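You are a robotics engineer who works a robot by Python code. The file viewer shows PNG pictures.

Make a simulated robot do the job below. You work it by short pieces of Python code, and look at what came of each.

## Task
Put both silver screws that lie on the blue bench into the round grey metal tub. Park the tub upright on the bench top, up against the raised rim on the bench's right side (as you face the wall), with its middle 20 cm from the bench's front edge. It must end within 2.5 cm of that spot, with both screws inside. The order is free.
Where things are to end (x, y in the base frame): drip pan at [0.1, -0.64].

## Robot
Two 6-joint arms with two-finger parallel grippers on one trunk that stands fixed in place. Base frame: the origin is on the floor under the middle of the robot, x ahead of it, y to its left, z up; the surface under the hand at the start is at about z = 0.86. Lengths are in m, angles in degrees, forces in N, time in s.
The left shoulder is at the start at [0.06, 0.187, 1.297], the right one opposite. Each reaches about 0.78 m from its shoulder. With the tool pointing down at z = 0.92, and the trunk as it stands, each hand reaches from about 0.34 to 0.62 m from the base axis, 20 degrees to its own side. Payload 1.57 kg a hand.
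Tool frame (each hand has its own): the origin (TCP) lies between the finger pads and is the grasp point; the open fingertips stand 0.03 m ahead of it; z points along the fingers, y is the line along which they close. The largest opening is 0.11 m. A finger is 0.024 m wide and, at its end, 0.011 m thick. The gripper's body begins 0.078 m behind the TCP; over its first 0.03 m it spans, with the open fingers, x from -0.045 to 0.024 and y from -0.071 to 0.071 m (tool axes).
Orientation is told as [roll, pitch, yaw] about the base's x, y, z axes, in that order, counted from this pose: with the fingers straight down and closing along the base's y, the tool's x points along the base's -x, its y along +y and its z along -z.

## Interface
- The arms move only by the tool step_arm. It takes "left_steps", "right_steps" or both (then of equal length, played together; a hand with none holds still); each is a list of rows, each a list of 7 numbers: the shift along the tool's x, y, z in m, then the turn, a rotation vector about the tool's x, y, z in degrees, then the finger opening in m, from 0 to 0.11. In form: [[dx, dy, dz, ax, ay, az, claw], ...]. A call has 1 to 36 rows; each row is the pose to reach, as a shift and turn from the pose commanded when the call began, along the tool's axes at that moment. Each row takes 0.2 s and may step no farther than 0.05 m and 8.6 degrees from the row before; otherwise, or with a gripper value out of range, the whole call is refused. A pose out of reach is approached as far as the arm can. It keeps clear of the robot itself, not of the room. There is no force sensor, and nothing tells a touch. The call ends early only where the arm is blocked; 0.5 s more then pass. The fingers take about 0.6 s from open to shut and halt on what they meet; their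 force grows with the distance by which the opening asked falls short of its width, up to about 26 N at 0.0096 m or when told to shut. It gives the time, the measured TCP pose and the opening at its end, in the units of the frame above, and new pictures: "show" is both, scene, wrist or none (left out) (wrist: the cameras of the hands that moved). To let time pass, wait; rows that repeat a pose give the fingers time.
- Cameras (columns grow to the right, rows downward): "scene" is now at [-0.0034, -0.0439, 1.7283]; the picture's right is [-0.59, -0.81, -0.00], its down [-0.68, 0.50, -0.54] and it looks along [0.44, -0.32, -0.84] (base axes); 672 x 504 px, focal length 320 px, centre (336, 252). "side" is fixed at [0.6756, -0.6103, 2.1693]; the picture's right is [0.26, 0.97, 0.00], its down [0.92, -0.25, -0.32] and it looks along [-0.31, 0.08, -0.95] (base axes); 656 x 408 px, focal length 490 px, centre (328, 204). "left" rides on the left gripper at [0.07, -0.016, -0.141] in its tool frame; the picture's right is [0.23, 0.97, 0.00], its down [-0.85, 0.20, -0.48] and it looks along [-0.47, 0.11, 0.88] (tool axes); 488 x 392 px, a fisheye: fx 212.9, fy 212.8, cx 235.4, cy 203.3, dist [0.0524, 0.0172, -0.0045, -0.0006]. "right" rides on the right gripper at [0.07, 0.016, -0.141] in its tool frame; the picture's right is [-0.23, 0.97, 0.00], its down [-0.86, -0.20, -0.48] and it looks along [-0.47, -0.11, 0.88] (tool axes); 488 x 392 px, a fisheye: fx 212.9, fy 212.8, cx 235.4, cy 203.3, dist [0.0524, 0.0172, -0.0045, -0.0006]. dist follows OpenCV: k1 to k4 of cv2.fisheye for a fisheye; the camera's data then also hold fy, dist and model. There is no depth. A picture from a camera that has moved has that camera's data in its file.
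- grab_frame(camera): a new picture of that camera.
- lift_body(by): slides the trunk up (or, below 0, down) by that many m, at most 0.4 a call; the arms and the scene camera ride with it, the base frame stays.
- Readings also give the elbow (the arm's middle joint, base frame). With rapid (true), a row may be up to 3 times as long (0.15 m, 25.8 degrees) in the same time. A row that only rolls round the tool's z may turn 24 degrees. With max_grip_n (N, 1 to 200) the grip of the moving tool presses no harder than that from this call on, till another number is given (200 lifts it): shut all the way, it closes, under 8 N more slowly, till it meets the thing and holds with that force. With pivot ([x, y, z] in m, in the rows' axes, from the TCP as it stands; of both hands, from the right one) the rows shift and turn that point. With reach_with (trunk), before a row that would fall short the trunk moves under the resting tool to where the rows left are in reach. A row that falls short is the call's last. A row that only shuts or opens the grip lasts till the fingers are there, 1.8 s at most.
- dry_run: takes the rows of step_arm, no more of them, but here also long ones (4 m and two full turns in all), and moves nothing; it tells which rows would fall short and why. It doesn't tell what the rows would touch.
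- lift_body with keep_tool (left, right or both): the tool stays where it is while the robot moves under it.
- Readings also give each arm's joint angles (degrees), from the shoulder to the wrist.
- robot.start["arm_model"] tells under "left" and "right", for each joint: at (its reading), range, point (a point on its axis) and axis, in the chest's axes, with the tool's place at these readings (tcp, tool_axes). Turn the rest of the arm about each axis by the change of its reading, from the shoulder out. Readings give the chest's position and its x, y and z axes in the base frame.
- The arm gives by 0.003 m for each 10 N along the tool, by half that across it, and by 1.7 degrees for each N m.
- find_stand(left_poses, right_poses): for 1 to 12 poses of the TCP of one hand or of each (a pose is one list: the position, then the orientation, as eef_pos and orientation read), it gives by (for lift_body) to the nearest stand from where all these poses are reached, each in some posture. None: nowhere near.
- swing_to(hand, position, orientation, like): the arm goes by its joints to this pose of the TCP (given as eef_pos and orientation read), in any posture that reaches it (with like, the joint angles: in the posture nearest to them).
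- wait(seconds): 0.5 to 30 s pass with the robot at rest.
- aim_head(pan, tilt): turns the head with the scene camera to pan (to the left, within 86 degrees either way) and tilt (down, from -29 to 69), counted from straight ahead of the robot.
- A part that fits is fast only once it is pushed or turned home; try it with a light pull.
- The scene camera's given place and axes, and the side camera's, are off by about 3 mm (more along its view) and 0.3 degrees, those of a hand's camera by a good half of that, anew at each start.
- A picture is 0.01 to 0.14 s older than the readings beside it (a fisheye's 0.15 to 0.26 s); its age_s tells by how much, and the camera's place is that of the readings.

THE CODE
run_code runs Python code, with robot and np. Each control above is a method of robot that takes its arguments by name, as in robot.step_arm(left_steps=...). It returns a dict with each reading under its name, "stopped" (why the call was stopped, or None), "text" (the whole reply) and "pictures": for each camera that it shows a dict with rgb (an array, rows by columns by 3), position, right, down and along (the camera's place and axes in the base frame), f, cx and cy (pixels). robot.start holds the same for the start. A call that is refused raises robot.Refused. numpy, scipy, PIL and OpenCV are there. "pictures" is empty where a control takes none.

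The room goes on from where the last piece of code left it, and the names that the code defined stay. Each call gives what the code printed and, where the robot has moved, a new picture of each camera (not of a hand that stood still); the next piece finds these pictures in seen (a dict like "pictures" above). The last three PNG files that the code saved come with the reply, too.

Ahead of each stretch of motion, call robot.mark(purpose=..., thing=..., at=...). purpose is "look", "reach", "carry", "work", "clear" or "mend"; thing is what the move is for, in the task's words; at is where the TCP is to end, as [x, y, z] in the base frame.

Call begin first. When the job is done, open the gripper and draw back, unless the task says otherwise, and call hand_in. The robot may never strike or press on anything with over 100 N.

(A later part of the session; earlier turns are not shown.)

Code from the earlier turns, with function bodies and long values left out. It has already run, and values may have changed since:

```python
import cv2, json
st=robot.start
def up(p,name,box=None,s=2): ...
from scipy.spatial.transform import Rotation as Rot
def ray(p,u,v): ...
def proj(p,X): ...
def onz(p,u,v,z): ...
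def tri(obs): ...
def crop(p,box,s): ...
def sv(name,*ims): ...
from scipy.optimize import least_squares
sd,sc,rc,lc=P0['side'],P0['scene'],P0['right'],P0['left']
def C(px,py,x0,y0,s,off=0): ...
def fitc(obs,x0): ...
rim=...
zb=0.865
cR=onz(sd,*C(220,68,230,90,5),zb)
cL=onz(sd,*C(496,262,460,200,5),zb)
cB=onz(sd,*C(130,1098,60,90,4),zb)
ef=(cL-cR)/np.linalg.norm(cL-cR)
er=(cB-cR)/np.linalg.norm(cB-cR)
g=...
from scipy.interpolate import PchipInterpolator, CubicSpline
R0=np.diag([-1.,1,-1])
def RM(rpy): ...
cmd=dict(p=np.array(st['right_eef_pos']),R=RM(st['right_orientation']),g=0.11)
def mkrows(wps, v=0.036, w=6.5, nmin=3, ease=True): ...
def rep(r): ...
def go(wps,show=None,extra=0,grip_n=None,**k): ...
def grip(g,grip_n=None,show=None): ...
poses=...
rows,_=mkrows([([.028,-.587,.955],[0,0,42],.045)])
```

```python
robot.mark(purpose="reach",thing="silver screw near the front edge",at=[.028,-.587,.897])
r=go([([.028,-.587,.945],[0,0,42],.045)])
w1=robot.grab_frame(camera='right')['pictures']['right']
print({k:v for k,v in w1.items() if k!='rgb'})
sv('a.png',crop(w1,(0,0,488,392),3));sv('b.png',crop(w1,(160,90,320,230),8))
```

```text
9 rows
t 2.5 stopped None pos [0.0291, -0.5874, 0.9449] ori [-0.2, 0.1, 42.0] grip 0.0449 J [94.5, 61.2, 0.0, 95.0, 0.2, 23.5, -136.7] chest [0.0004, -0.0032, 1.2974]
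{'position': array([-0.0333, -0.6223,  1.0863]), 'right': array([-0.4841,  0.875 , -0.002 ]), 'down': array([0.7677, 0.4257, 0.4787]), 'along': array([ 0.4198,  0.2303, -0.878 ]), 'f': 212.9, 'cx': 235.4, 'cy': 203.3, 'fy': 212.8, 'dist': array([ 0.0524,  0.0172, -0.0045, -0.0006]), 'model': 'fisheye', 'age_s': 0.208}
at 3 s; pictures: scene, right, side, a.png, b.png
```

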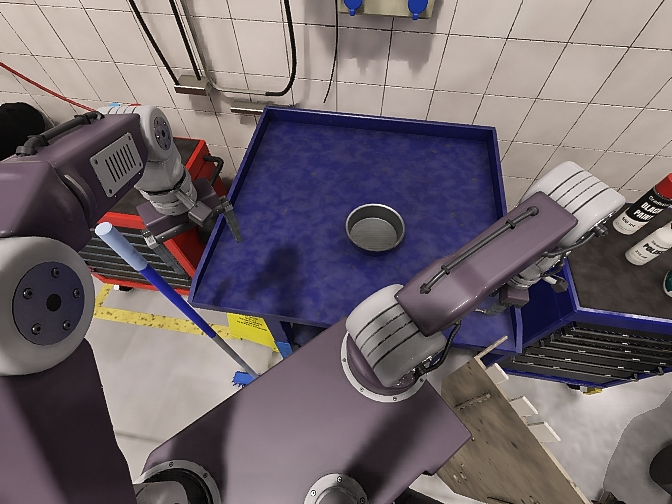

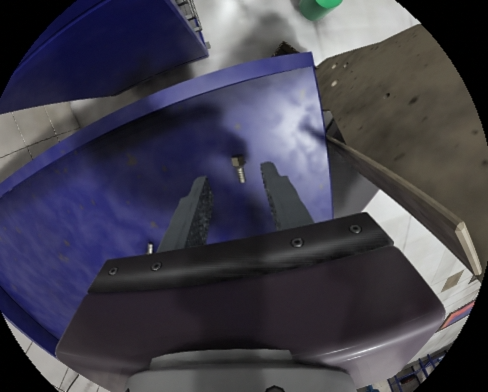

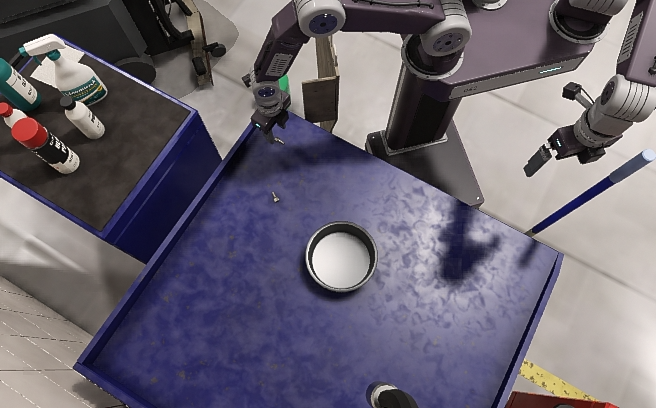

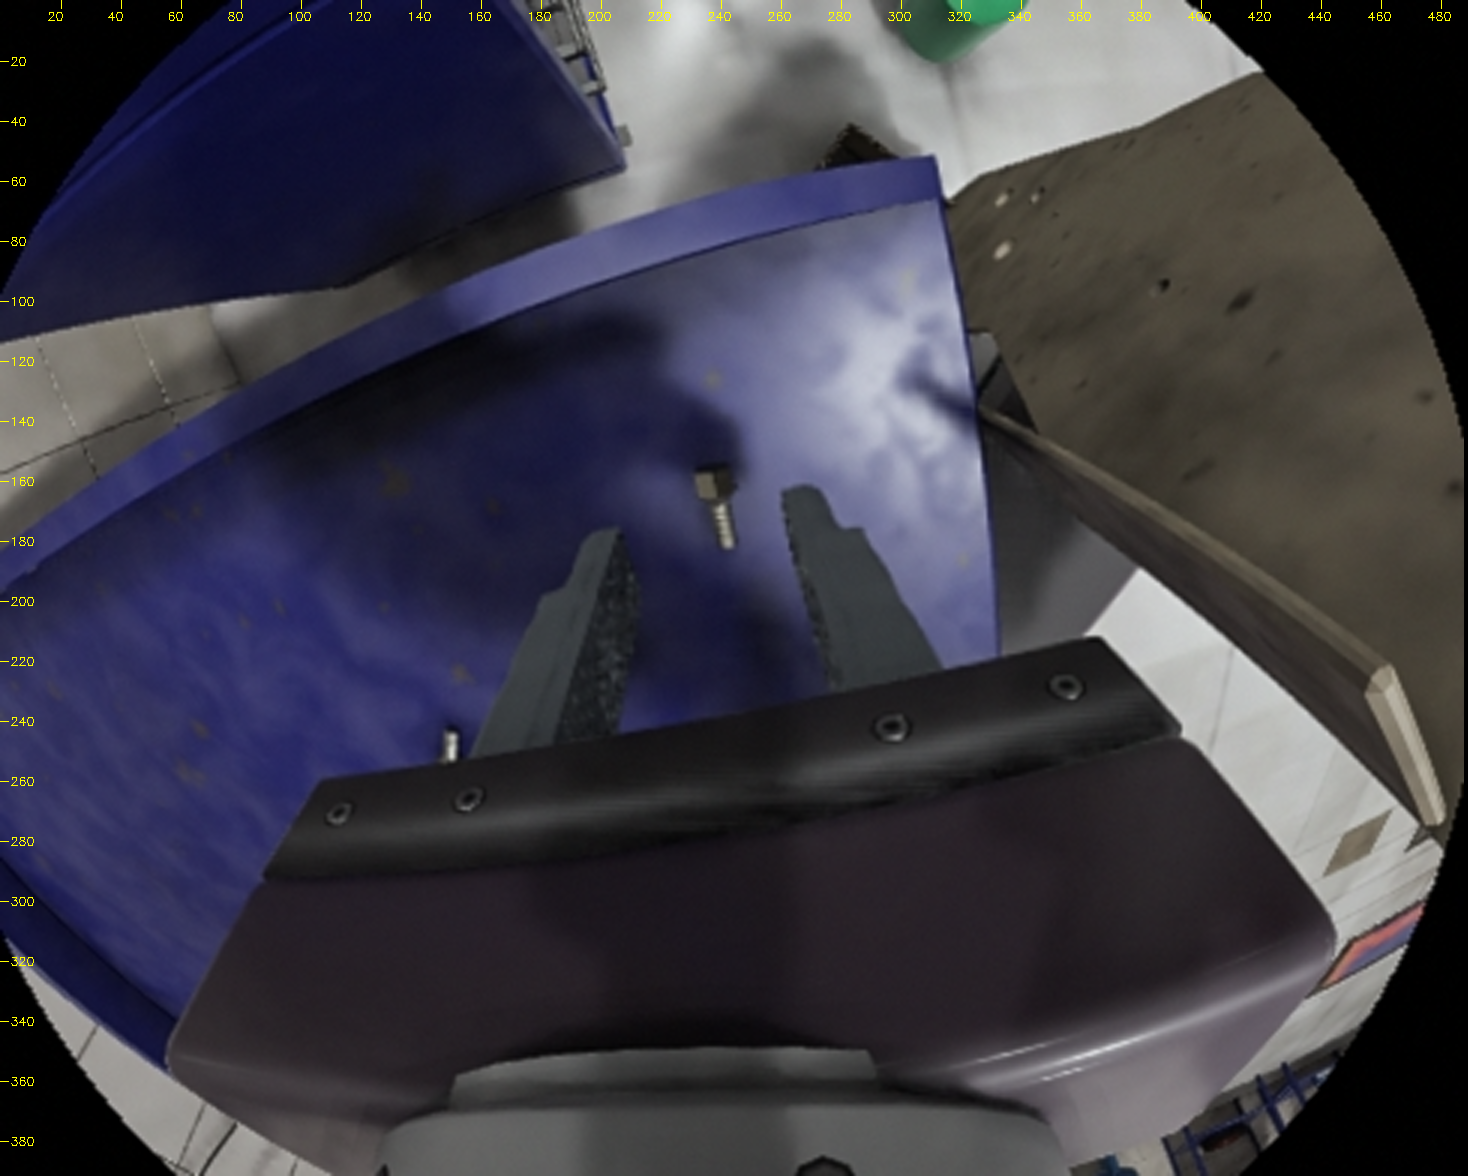

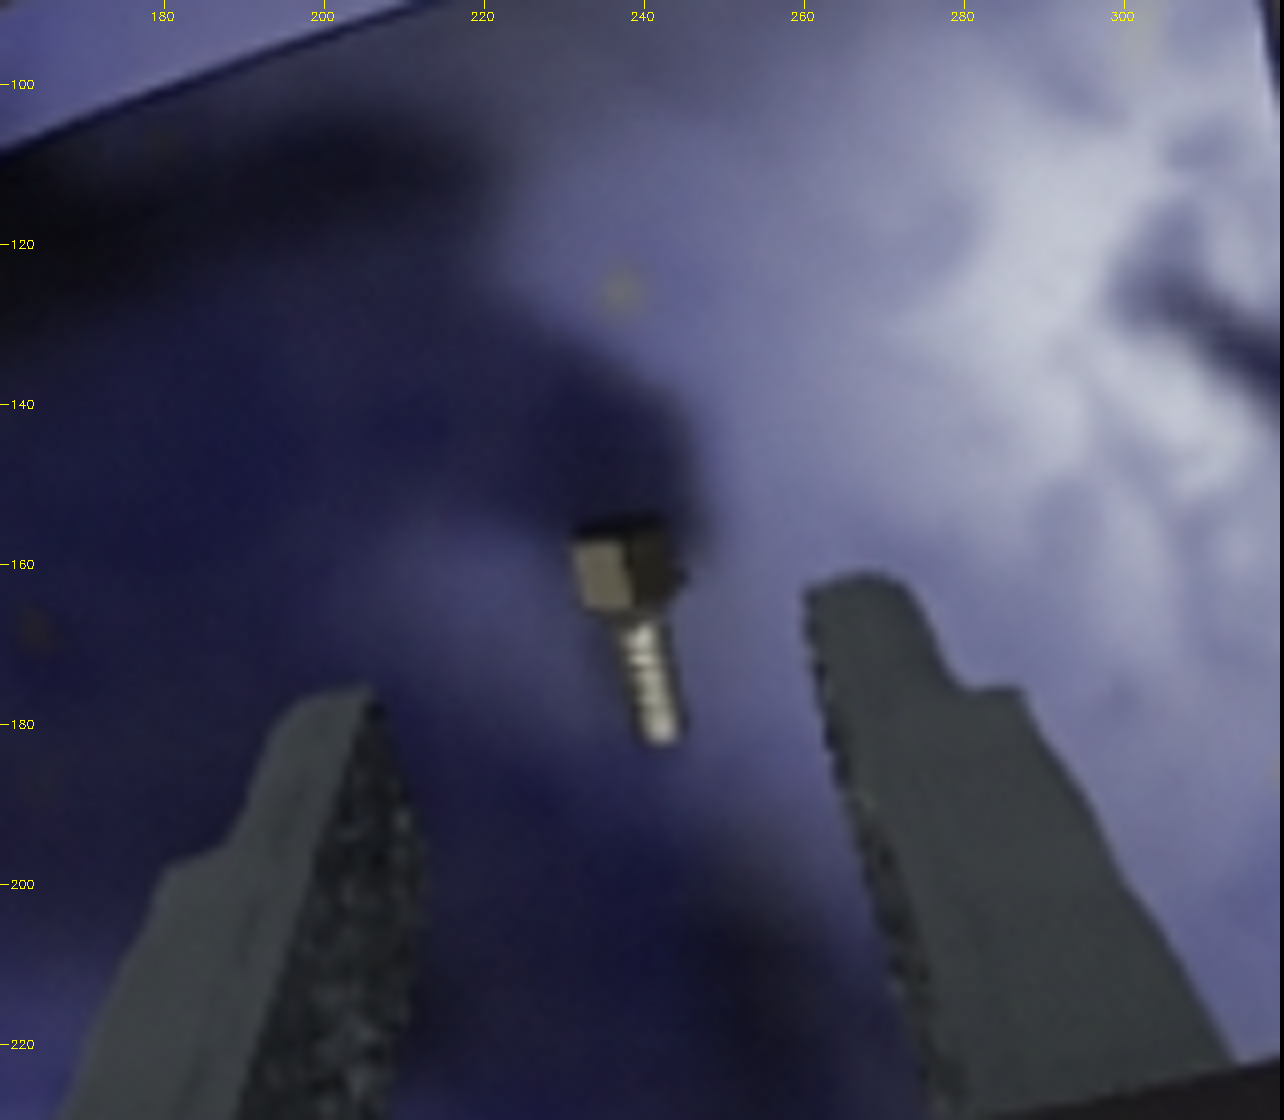

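```python
w1=seen['right']
Ah=[(w1,*C(622,567,160,90,8)),(rc,*C(220,455,170,40,6))]
At=[(w1,*C(662,738,160,90,8)),(rc,*C(287,494,170,40,6))]
print('head',tri(Ah));print('tip',tri(At))
print('spot',tri([(w1,*C(620,291,160,90,8)),(rc,*C(157,378,170,40,6))]))
print('corner',tri([(w1,*C(938,199,0,0,3)),(rc,*C(183,85,170,40,6))]))
print('Btip',tri([(w1,*C(451,731,0,0,3)),(rc,*C(212,895,170,40,6))]))
print('head+side',tri(Ah+[(sd,*C(234,247,230,90,5))]))
def topview(p,z,x0,x1,y0,y1,res=.0005):
    xs=np.arange(x0,x1,res);ys=np.arange(y1,y0,-res)
    X,Y=np.meshgrid(xs,ys);uv=proj(p,np.c_[X.ravel(),Y.ravel(),np.full(X.size,z)]).astype(np.float32)
    return cv2.remap(p['rgb'],uv[:,0].reshape(X.shape),uv[:,1].reshape(X.shape),cv2.INTER_CUBIC)
def hp(im):
    g=im.astype(np.float32);g=np.log(g[...,0]+g[...,1]+10)-np.log(g[...,2]*2+10)
    return cv2.GaussianBlur(g,(0,0),3)-cv2.GaussianBlur(g,(0,0),14)
for z in np.arange(.854,.876,.002):
    a=hp(topview(w1,z,.04,.17,-.72,-.62));b=hp(topview(rc,z,.04,.17,-.72,-.62))
    m=cv2.matchTemplate(b,a[30:-30,30:-30],cv2.TM_CCOEFF_NORMED);_,mx,_,loc=cv2.minMaxLoc(m)
    print(round(z,3),round(float(m[30,30]),3),round(mx,3),np.array(loc)-30)
sv('a.png',*[topview(p,.865,-.1,.25,-.76,-.46,.0008) for p in (w1,rc,sd)])
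# finger tips in tool frame
Rt=RM(r['right_orientation']);pt=np.array(r['right_eef_pos'])
for (u,v),y in[(C(372,690,160,90,8),-.0225),(C(805,592,160,90,8),.0225)]:
    o,d=ray(w1,u,v);o=(o-pt)@Rt;d=d@Rt
    print('at z=.03',o+d*(.03-o[2])/d[2])
```

```text
head (array([ 0.0224, -0.5895,  0.8756]), [array([ 0.2, -0.1]), array([-0. ,  0.1])])
tip (array([ 0.0416, -0.5719,  0.8715]), [array([ 0.7, -0.3]), array([-0.2,  0.4])])
spot (array([-0.0076, -0.6057,  0.8623]), [array([ 0.8, -0.5]), array([-0.1,  0.5])])
corner (array([-0.1018, -0.5715,  0.8588]), [array([ 0.2, -0.5]), array([0.1, 0.3])])
Btip (array([ 0.1784, -0.6378,  0.8733]), [array([ 0.1, -0. ]), array([-0.1,  0. ])])
head+side (array([ 0.0227, -0.59  ,  0.8737]), [array([-0.3, -0.5]), array([-0.1,  0.3]), array([ 0.3, -0.1])])
0.854 0.414 0.835 [-9  3]
0.856 0.502 0.835 [-8  3]
0.858 0.597 0.838 [-7  2]
0.86 0.691 0.844 [-5  2]
0.862 0.77 0.851 [-4  1]
0.864 0.823 0.854 [-2  1]
0.866 0.85 0.854 [-1  0]
0.868 0.843 0.845 [1 0]
0.87 0.807 0.831 [2 0]
0.872 0.746 0.819 [ 4 -1]
0.874 0.664 0.804 [ 5 -1]
0.876 0.576 0.792 [ 7 -2]
at z=.03 [ 0.0109 -0.0241  0.03  ]
at z=.03 [0.0112 0.0234 0.03  ]
at 3 s; pictures: a.png
```

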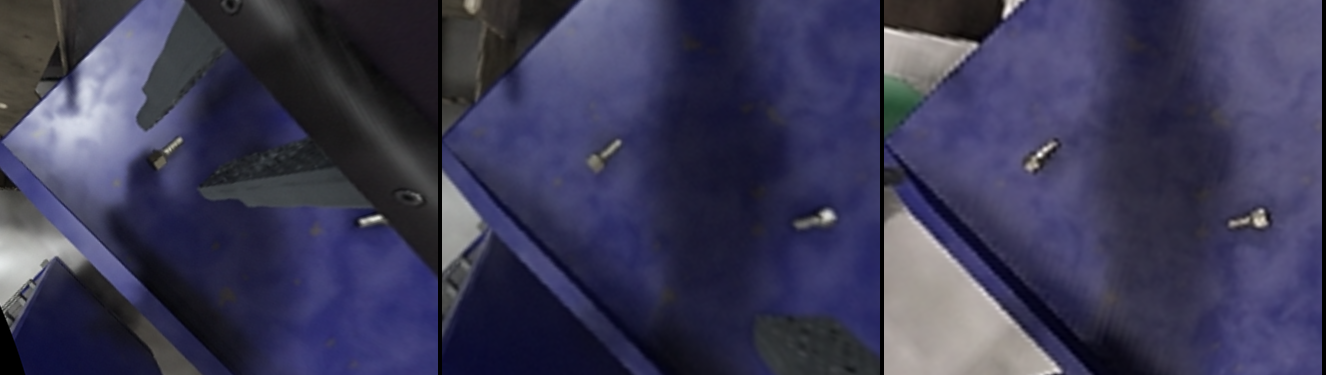

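```python
robot.mark(purpose="reach",thing="silver screw near the front edge",at=[.0245,-.587,.8965])
r=go([([.0245,-.587,.8965],[0,0,42],.036)],v=.02)
r=grip(0.0,grip_n=18)
w=robot.grab_frame(camera='right')['pictures']['right']
sv('b.png',crop(w,(160,110,320,250),7))
```

```text
4 rows
t 4.8 stopped None pos [0.0241, -0.5875, 0.8963] ori [0.1, 0.2, 42.1] grip 0.0361 J [95.2, 69.5, 0.0, 90.3, -0.5, 19.9, -136.7] chest [-0.0001, -0.003, 1.2973]
t 6.0 stopped None pos [0.0236, -0.5846, 0.896] ori [0.3, 0.1, 42.0] grip 0.0108 J [95.1, 69.7, 0.0, 90.1, -0.6, 20.1, -136.5] chest [-0.0001, -0.0029, 1.2973]
at 6 s; pictures: scene, right, side, b.png
```

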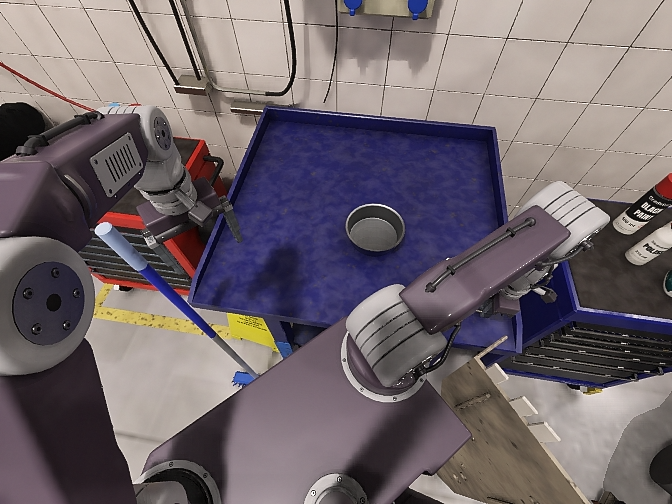

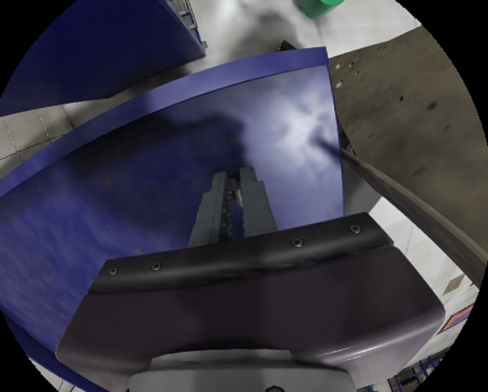

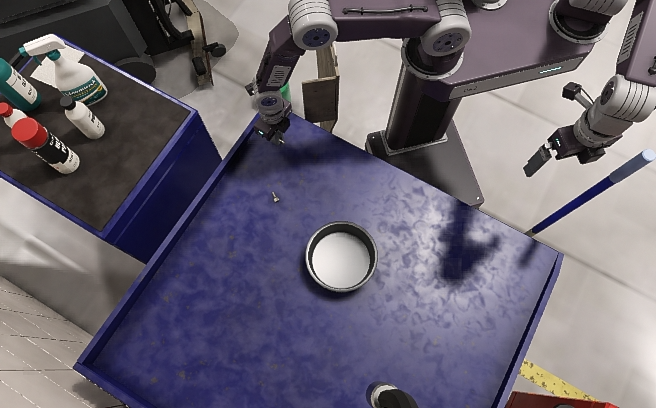

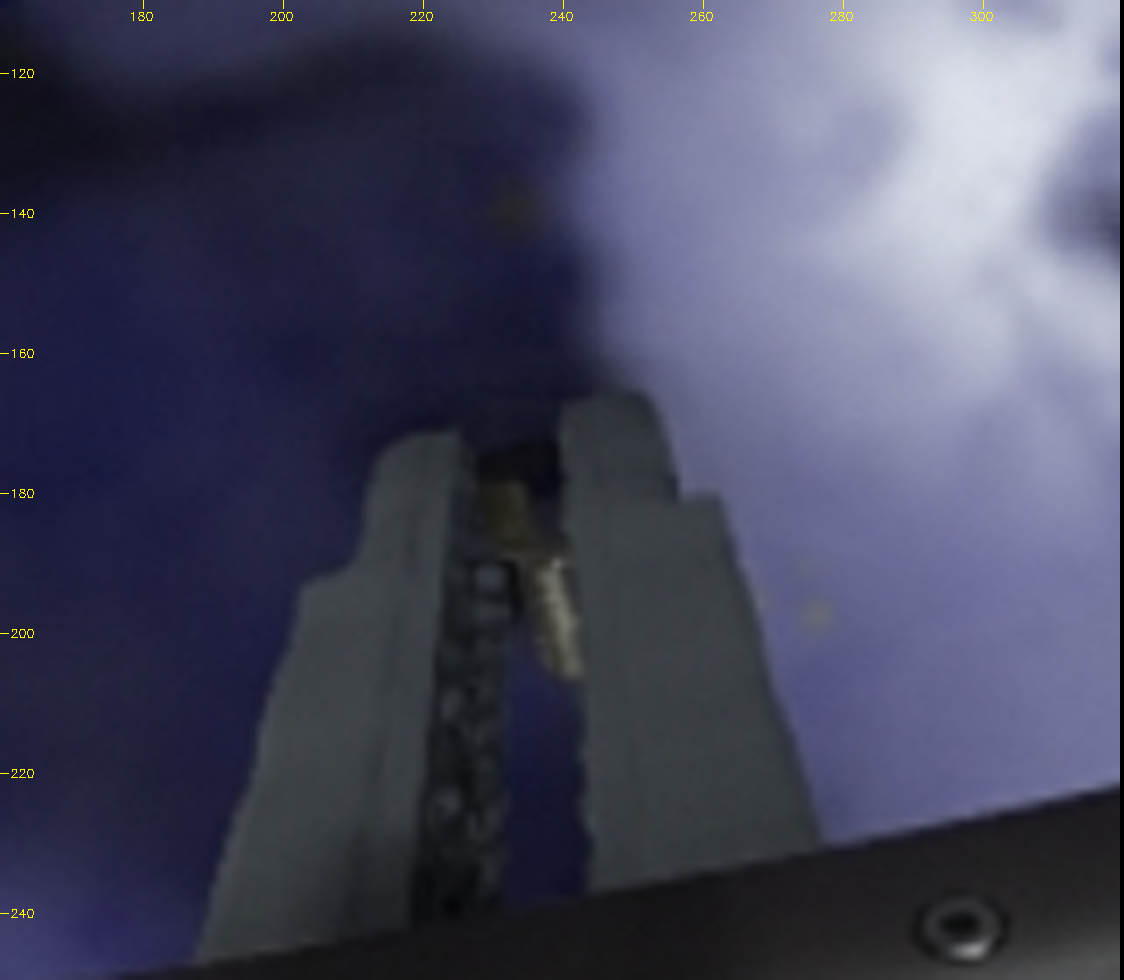

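```python
wps=[([.035,-.585,.945],[0,0,42],0),([.13,-.565,.985],[0,0,38],0),([.33,-.515,.992],[0,0,29],0),([.412,-.497,.96],[0,0,25],0),([.42,-.495,.906],[0,0,25],0)]
rows,_=mkrows(wps);d=robot.dry_run(right_steps=rows)['text'];print(d)
print(np.array(rows)[:,:3]@cmd['R'].T+cmd['p'])
if 'every row is in reach' in d:
    robot.mark(purpose="carry",thing="first silver screw into the tub",at=[.42,-.495,.906])
    r=go(wps)
    w2=robot.grab_frame(camera='right')['pictures']['right']
    sv('a.png',crop(w2,(0,0,488,392),3))
```

```text
every row is in reach
[[ 0.0262 -0.5867  0.9165]
 [ 0.0347 -0.5851  0.9445]
 [ 0.0564 -0.5807  0.9633]
 [ 0.0921 -0.5733  0.9777]
 [ 0.1288 -0.5653  0.9849]
 [ 0.1618 -0.5575  0.9871]
 [ 0.1957 -0.549   0.9889]
 [ 0.23   -0.5401  0.9903]
 [ 0.2644 -0.5312  0.9912]
 [ 0.2983 -0.5226  0.9918]
 [ 0.3315 -0.5147  0.992 ]
 [ 0.3695 -0.5062  0.9853]
 [ 0.403  -0.499   0.9699]
 [ 0.4156 -0.4961  0.9483]
 [ 0.4195 -0.4951  0.9208]
 [ 0.42   -0.495   0.906 ]]
16 rows
t 10.0 stopped None pos [0.4198, -0.4931, 0.905] ori [-0.1, -0.1, 24.8] grip 0.0108 J [40.4, 77.8, 0.0, 63.3, 0.1, 38.7, -65.4] chest [0.0019, -0.0029, 1.2975]
at 10 s; pictures: scene, right, side, a.png
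```

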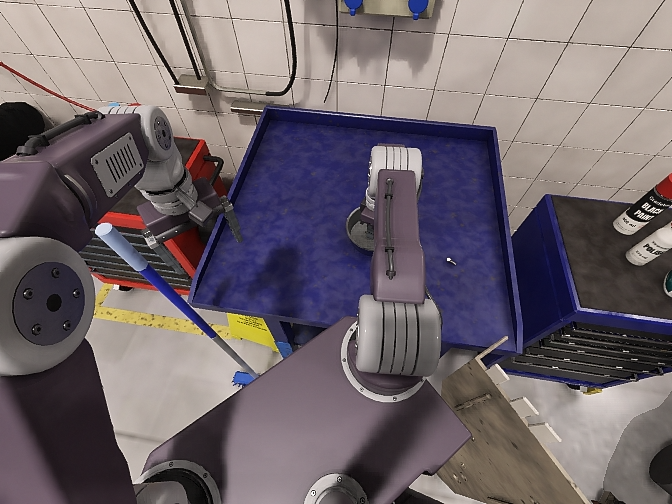

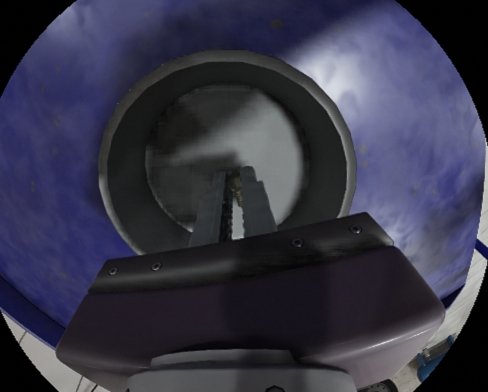

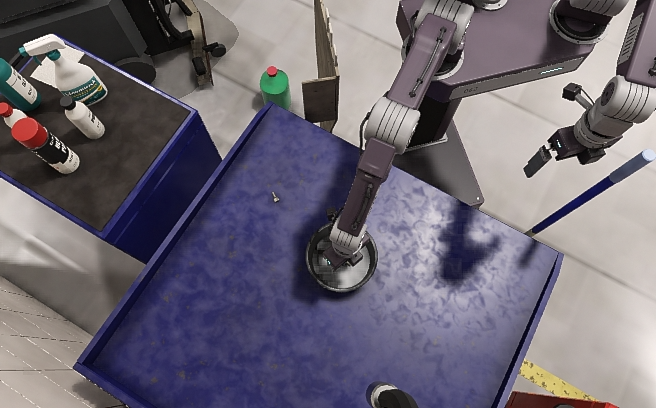

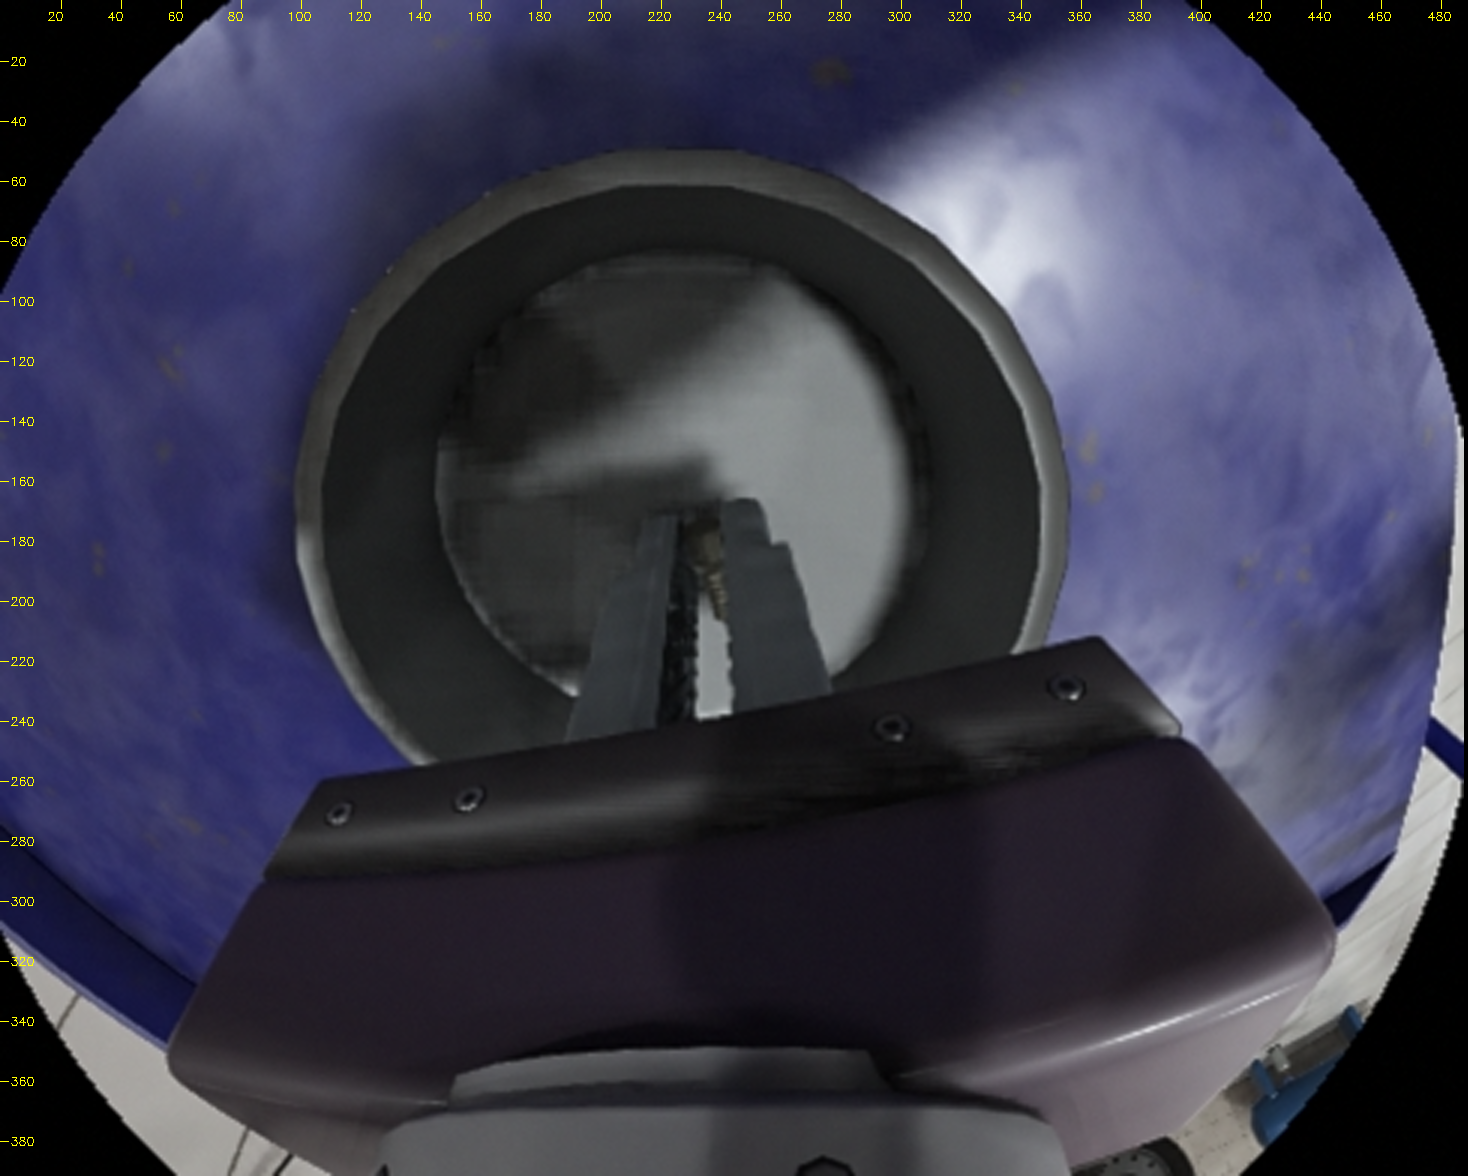

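```python
s2=seen['scene']
w2=seen['right']
rim2=[(w2,[C(a,b,0,0,3) for a,b in[(294,500),(680,148),(1070,500),(935,235),(420,245),(400,765),(1047,638),(340,335),(1030,360)]])]
print('rim outer',fitc(rim+rim2,[.3,-.4,.9,.09]))
for z in(.918,.92,.922,.925):
    for nm,pts in(('outer',rim2[0][1]),('inner',[C(a,b,0,0,3) for a,b in[(321,500),(680,186),(1041,500),(915,262),(440,275),(430,762),(1015,650),(1020,405),(340,400)]])):
        X=np.array([onz(w2,u,v,z)[:2] for u,v in pts]);s=least_squares(lambda x:np.hypot(*(X-x[:2]).T)-x[2],[.4,-.5,.09]);print(z,nm,s.x,np.abs(s.fun).max())
robot.mark(purpose="clear",thing="first silver screw",at=[.42,-.495,.906])
r=grip(.036)
robot.mark(purpose="reach",thing="second silver screw",at=[.2,-.633,.8965])
wps=[([.415,-.498,.958],[0,0,24],.036),([.36,-.535,.99],[0,0,21],.038),([.25,-.603,.985],[0,0,15],.04),([.2,-.633,.94],[0,0,13],.04)]
r=go(wps)
w3=robot.grab_frame(camera='right')['pictures']['right']
sv('b.png',crop(w3,(160,90,320,230),8))
```

```text
rim outer (array([ 0.4176, -0.5031,  0.9203,  0.0941]), np.float64(0.0066305505889524274))
0.918 outer [ 0.4203 -0.5019  0.096 ] 0.0012461791914023662
0.918 inner [ 0.4188 -0.5019  0.0878] 0.0011649046298067983
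0.92 outer [ 0.4192 -0.502   0.0945] 0.0012268586005335785
0.92 inner [ 0.4178 -0.502   0.0865] 0.0011468440996995066
0.922 outer [ 0.4181 -0.5022  0.093 ] 0.0012075380094156984
0.922 inner [ 0.4167 -0.5021  0.0851] 0.0011287835682558395
0.925 outer [ 0.4165 -0.5023  0.0908] 0.0011785571207838935
0.925 inner [ 0.4151 -0.5023  0.0831] 0.0011016927716617914
t 10.7 stopped None pos [0.4195, -0.4933, 0.9055] ori [0.1, 0.0, 25.0] grip 0.0359 J [40.4, 77.8, 0.0, 63.2, 0.1, 38.9, -65.4] chest [0.0018, -0.0028, 1.2975]
11 rows
t 13.3 stopped None pos [0.1983, -0.6299, 0.9415] ori [0.1, 0.2, 13.2] grip 0.0398 J [72.6, 70.3, 0.0, 71.3, -0.2, 38.5, -85.6] chest [0.0007, -0.003, 1.295]
at 13 s; pictures: scene, right, side, b.png
```

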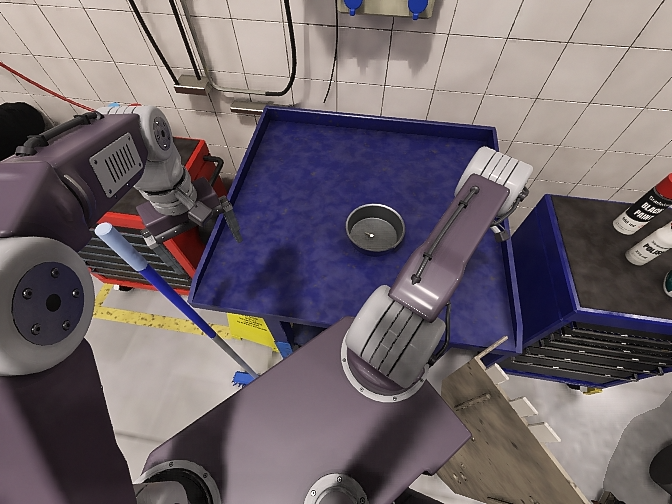

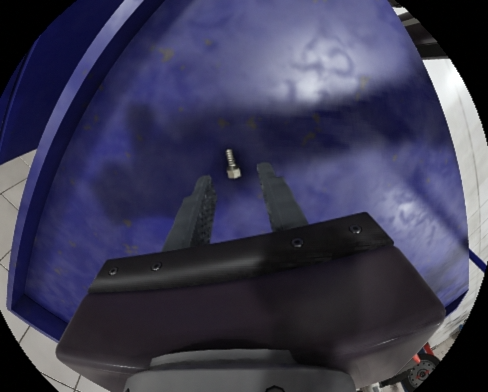

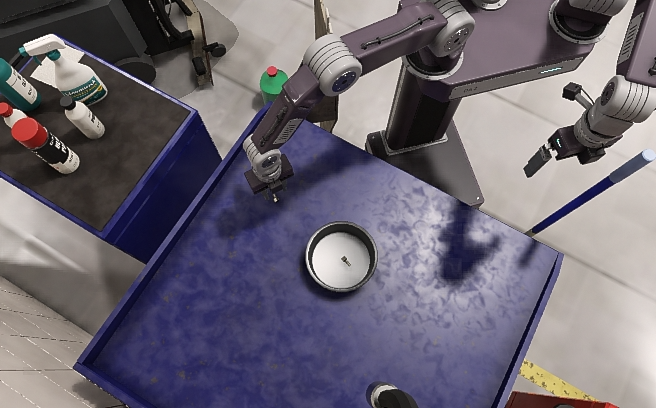

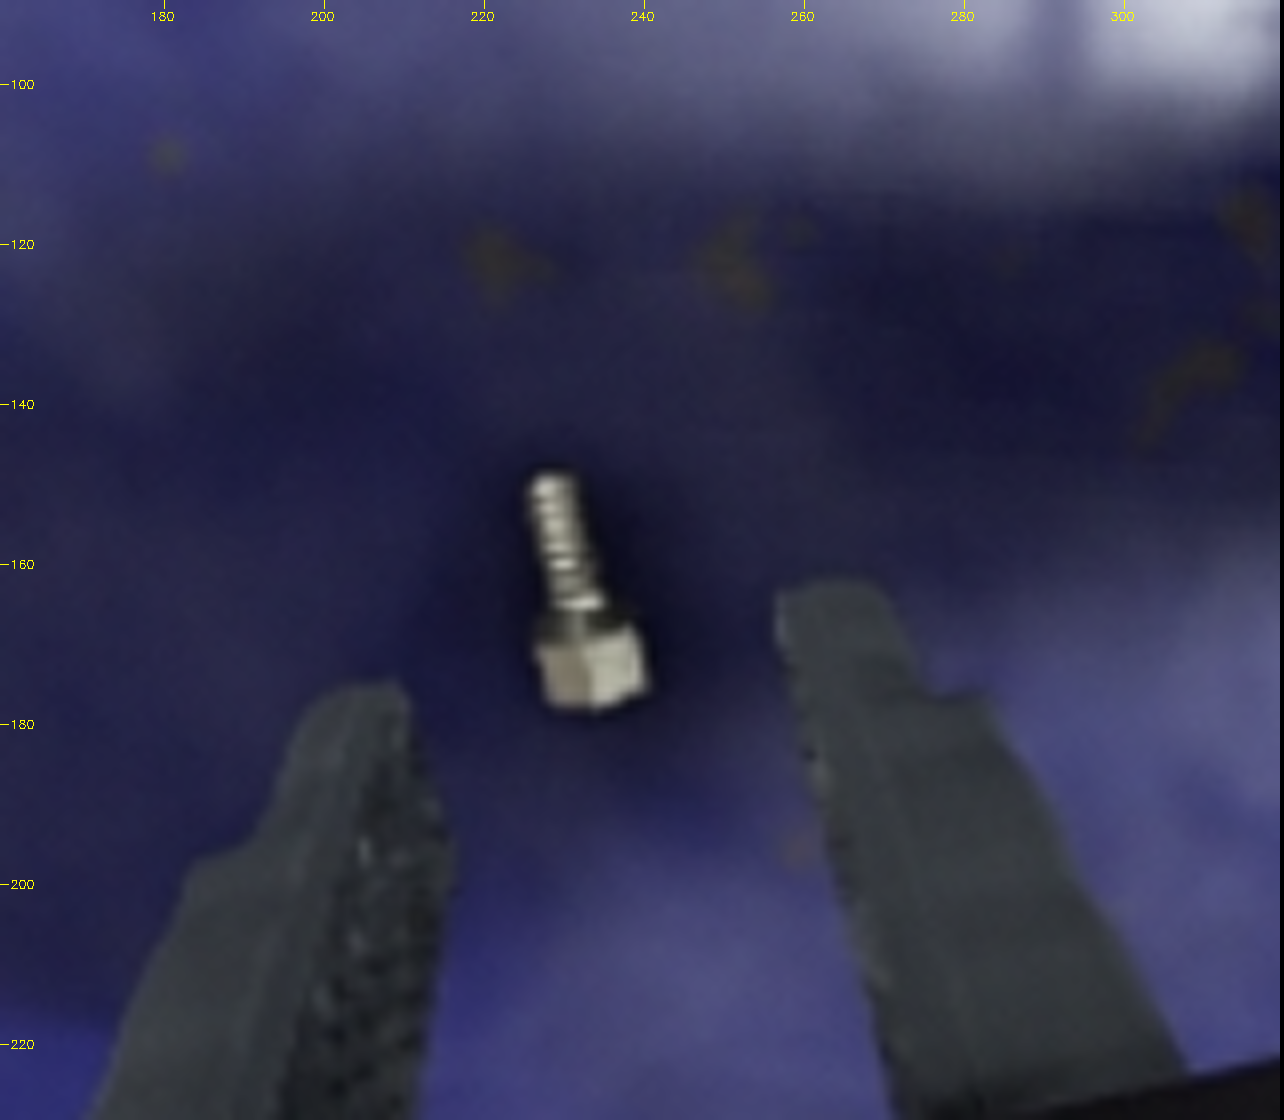

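```python
w3=seen['right']
hB=onz(w3,*C(590,660,160,90,8),.872);tB=onz(w3,*C(551,482,160,90,8),.869)
print(hB,tB,np.degrees(np.arctan2(*(hB-tB)[[1,0]])))
print(tri([(w3,*C(590,660,160,90,8)),(rc,*C(247,950,170,40,6)),(sd,*C(232,548,230,90,5))]))
def sync(r): cmd['p']=np.array(r['right_eef_pos']);cmd['R']=RM(r['right_orientation'])
sync(r)
u=(hB-tB)[:2]/np.linalg.norm((hB-tB)[:2]);gB=hB[:2]-.002*u
print(gB)
assert np.linalg.norm(gB-[.2,-.633])<.008
robot.mark(purpose="reach",thing="second silver screw",at=[float(gB[0]),float(gB[1]),.8965])
r=go([([*gB,.8965],[0,0,13],.034)],v=.02)
r=grip(0.0,grip_n=18)
w=robot.grab_frame(camera='right')['pictures']['right']
sv('b.png',crop(w,(160,110,320,250),7))
```

```text
[ 0.2042 -0.6318  0.872 ] [ 0.1809 -0.6367  0.869 ] 11.930699037416545
(array([ 0.2039, -0.6324,  0.873 ]), [array([-0.6,  0. ]), array([-0.5,  0. ]), array([ 0.7, -0. ])])
[ 0.2023 -0.6322]
4 rows
t 14.5 stopped None pos [0.2033, -0.6342, 0.8932] ori [0.1, -0.2, 12.7] grip 0.0348 J [72.4, 79.1, 0.0, 63.3, 0.3, 37.4, -85.3] chest [0.0008, -0.0031, 1.295]
t 16.2 stopped None pos [0.2033, -0.6337, 0.8935] ori [-0.1, -0.4, 12.5] grip 0.0106 J [72.5, 78.9, 0.0, 63.7, 0.6, 37.1, -85.6] chest [0.0008, -0.0031, 1.295]
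at 16 s; pictures: scene, right, side, b.png
```

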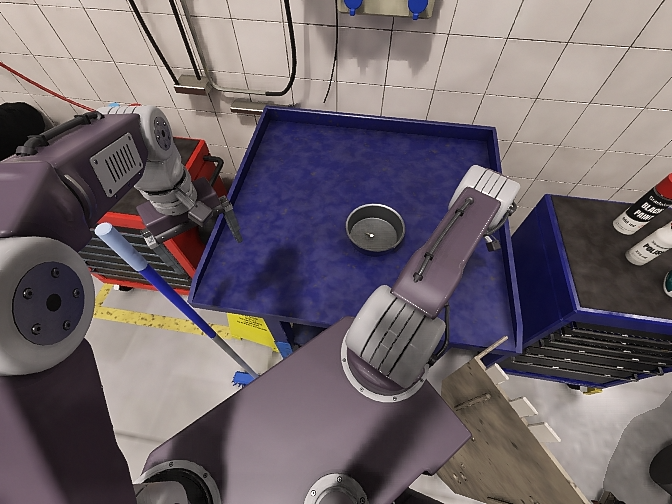

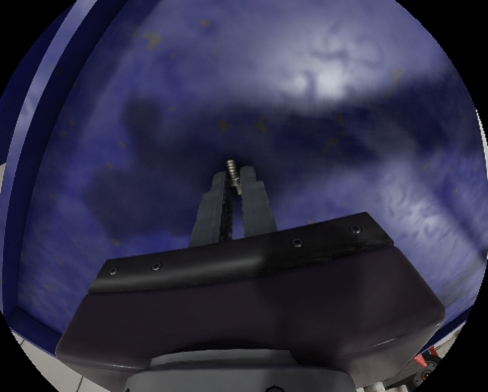

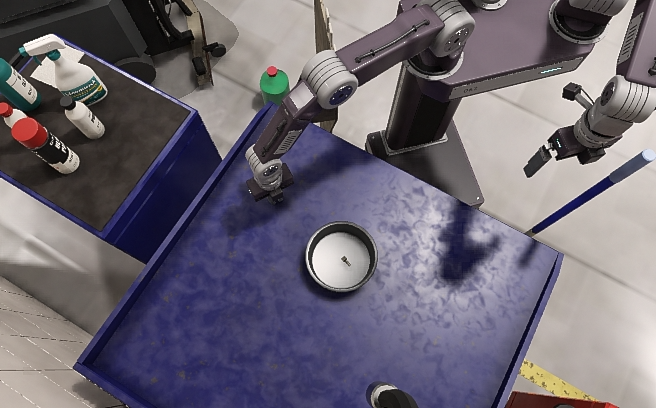

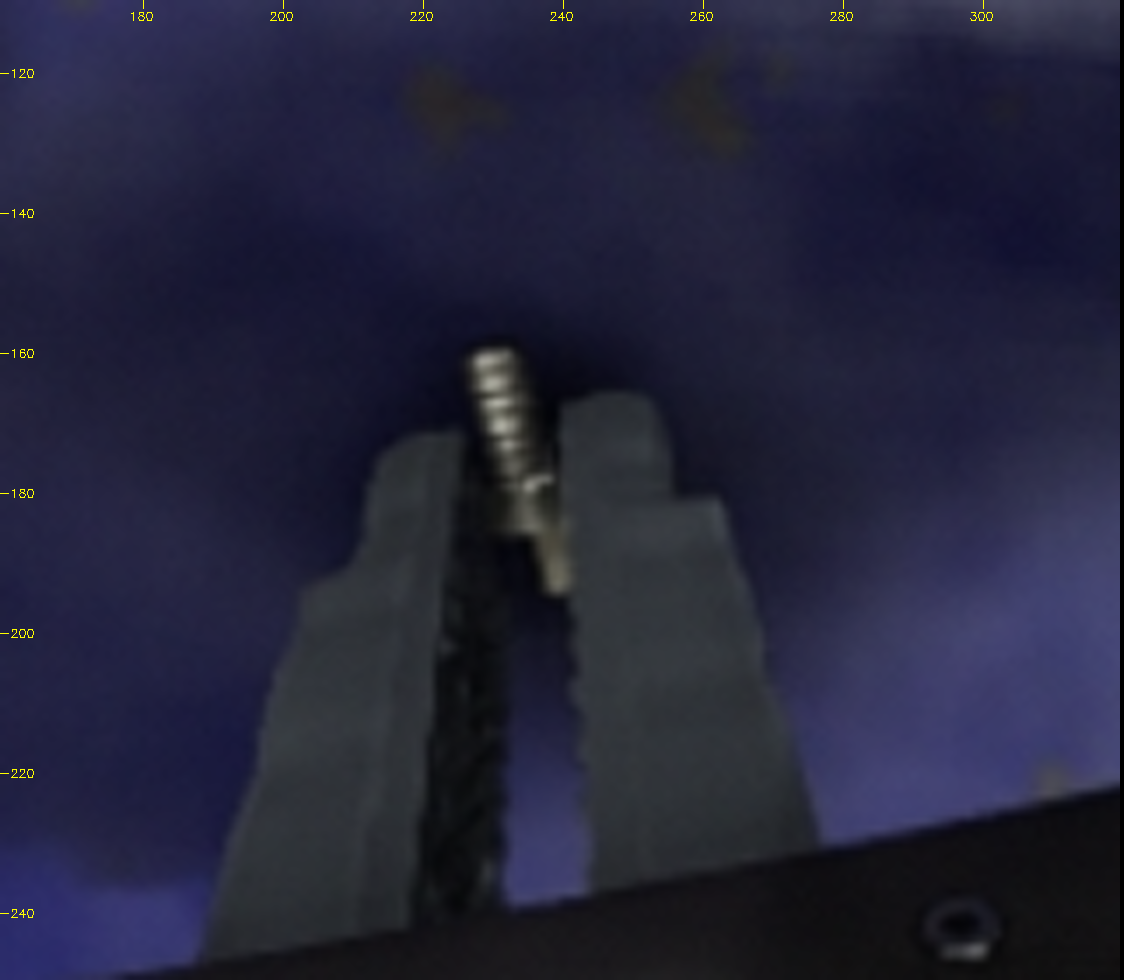

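```python
s=seen['side'];im=s['rgb'][248:272,334:360].astype(int).sum(2)
vv,uu=np.nonzero(im<420);XA=np.array([onz(s,u+334,v+248,.872) for u,v in zip(uu,vv)]);print(XA.min(0),XA.max(0))
sync(r)
D=[.388,-.524]
wps=[([.207,-.631,.945],[0,0,13],0),([.255,-.603,.987],[0,0,18],0),([.33,-.558,.992],[0,0,25],0),([.381,-.528,.96],[0,0,30],0),([*D,.905],[0,0,30],0)]
rows,_=mkrows(wps);d=robot.dry_run(right_steps=rows)['text'];print(d)
print(np.array(rows)[:,:3]@cmd['R'].T+cmd['p'])
if 'every row is in reach' in d and XA[:,0].min()>.405:
    robot.mark(purpose="carry",thing="second silver screw into the tub",at=[*D,.905])
    r=go(wps)
    w4=robot.grab_frame(camera='right')['pictures']['right']
    sv('a.png',crop(w4,(0,0,488,392),3))
```

```text
[ 0.409  -0.5039  0.872 ] [ 0.4388 -0.4843  0.872 ]
every row is in reach
[[ 0.2038 -0.6333  0.9131]
 [ 0.2067 -0.6312  0.9428]
 [ 0.2233 -0.6214  0.9698]
 [ 0.253  -0.6042  0.9866]
 [ 0.2819 -0.5869  0.9899]
 [ 0.3129 -0.5682  0.9917]
 [ 0.3428 -0.5504  0.9898]
 [ 0.3729 -0.5327  0.9718]
 [ 0.3843 -0.5261  0.9467]
 [ 0.3876 -0.5242  0.9195]
 [ 0.388  -0.524   0.905 ]]
11 rows
t 18.8 stopped None pos [0.3878, -0.5233, 0.9042] ori [-0.1, 0.5, 30.4] grip 0.0106 J [45.5, 77.3, 0.0, 64.8, -0.7, 37.8, -75.2] chest [0.001, -0.0019, 1.2966]
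at 19 s; pictures: scene, right, side, a.png
```

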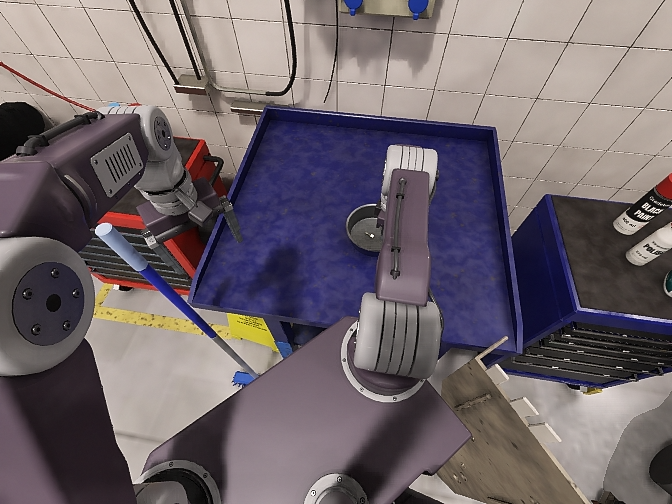

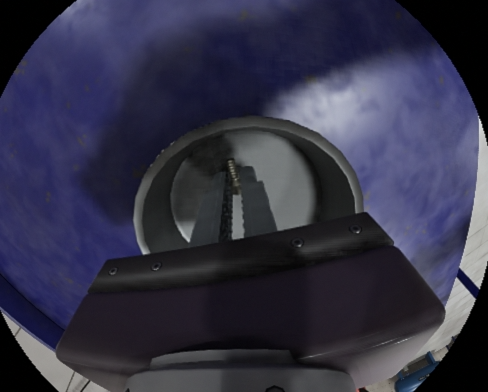

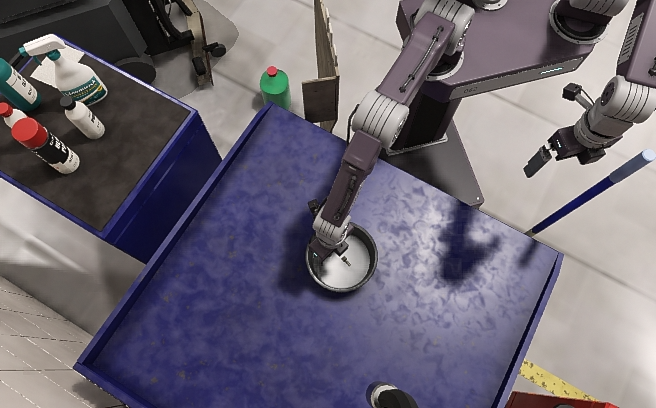

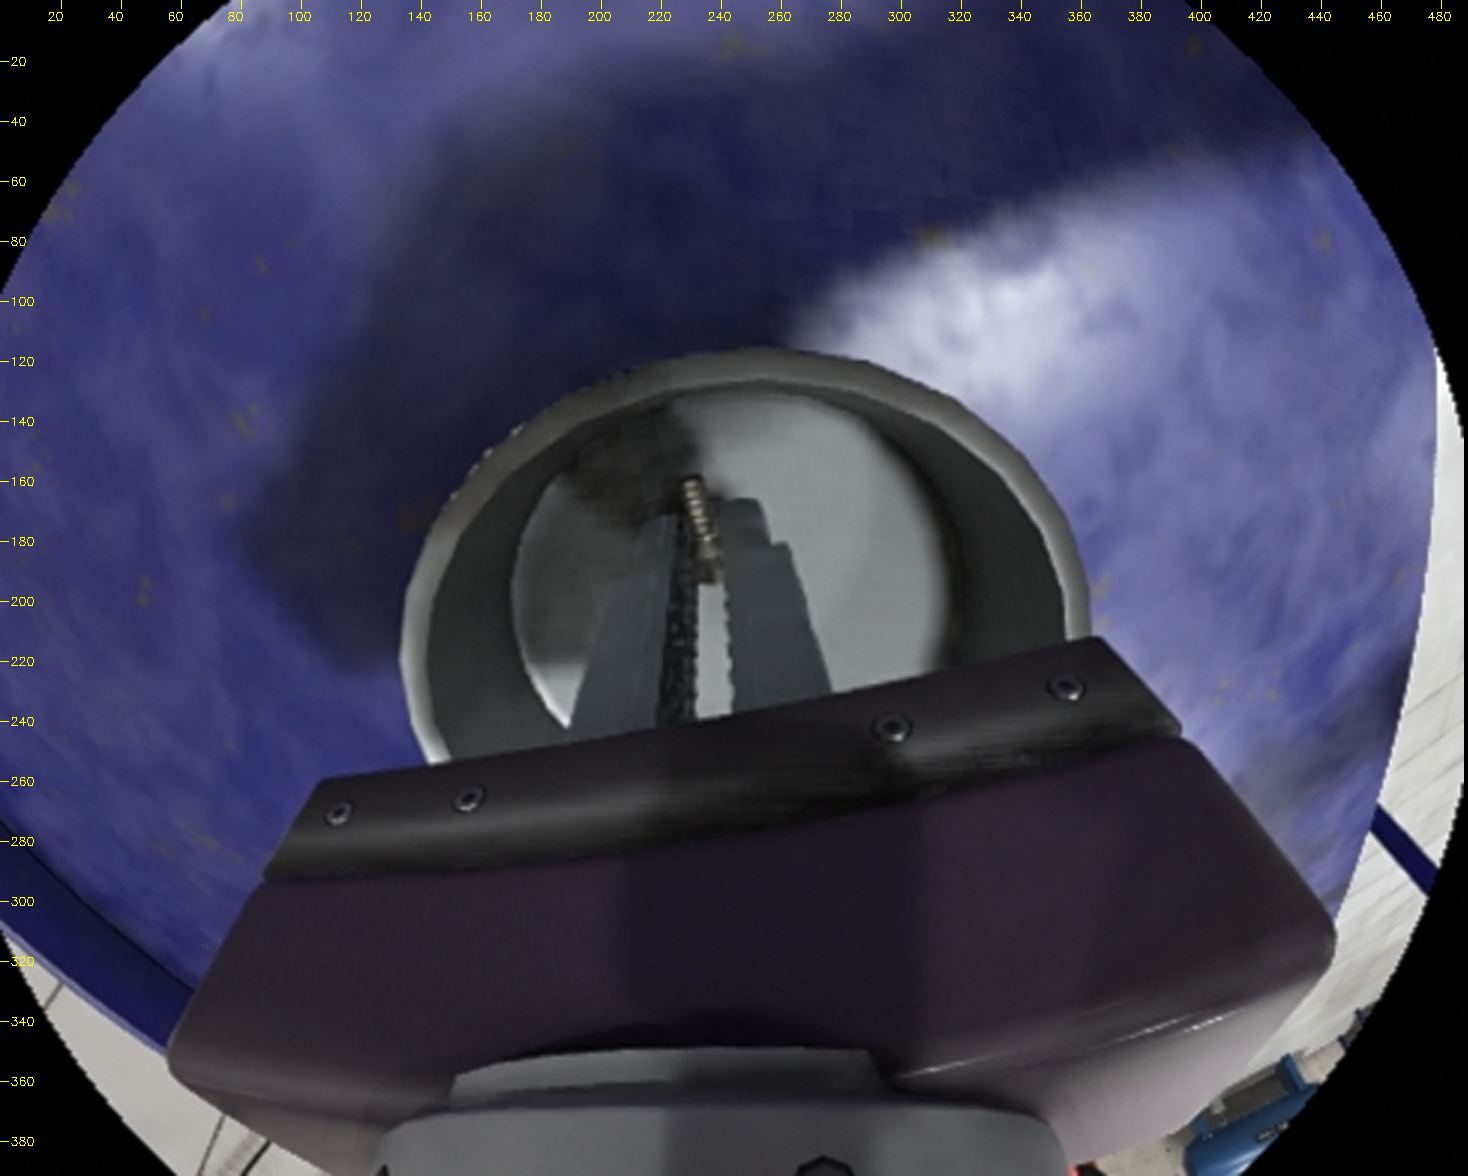

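```python
w4=seen['right']
def gam(im,g=.55): return (255*(im/255.)**g).astype(np.uint8)
def circ(im,p,c,rad,z,box,s,col):
    a=np.linspace(0,2*np.pi,60);uv=proj(p,np.c_[c[0]+rad*np.cos(a),c[1]+rad*np.sin(a),np.full(60,z)])
    for u,v in uv: cv2.circle(im,(int((u-box[0]+.5)*s),int((v-box[1]+.5)*s)),1,col,-1)
c=[.418,-.5025]
ims=[]
for p,box,s in((lc,(15,55,105,155),8),(sc,(335,192,415,268),9)):
    im=gam(crop(p,box,s));circ(im,p,c,.094,.92,box,s,(255,0,0));circ(im,p,c,.083,.864,box,s,(0,255,0));ims.append(im)
sv('a.png',*ims)
ims=[]
for p,box,s in((w2,(80,30,380,280),4),):
    im=gam(crop(p,box,s),.7);circ(im,p,c,.094,.92,box,s,(255,0,0));circ(im,p,c,.0865,.92,box,s,(255,255,0));circ(im,p,c,.078,.868,box,s,(0,255,0));ims.append(im)
sv('b.png',*ims)
sv('c.png',gam(crop(w3,(0,0,200,330),4),.7),gam(crop(s2,(480,110,540,360),5),.7))
```

```text
at 19 s; pictures: a.png, b.png, c.png
```

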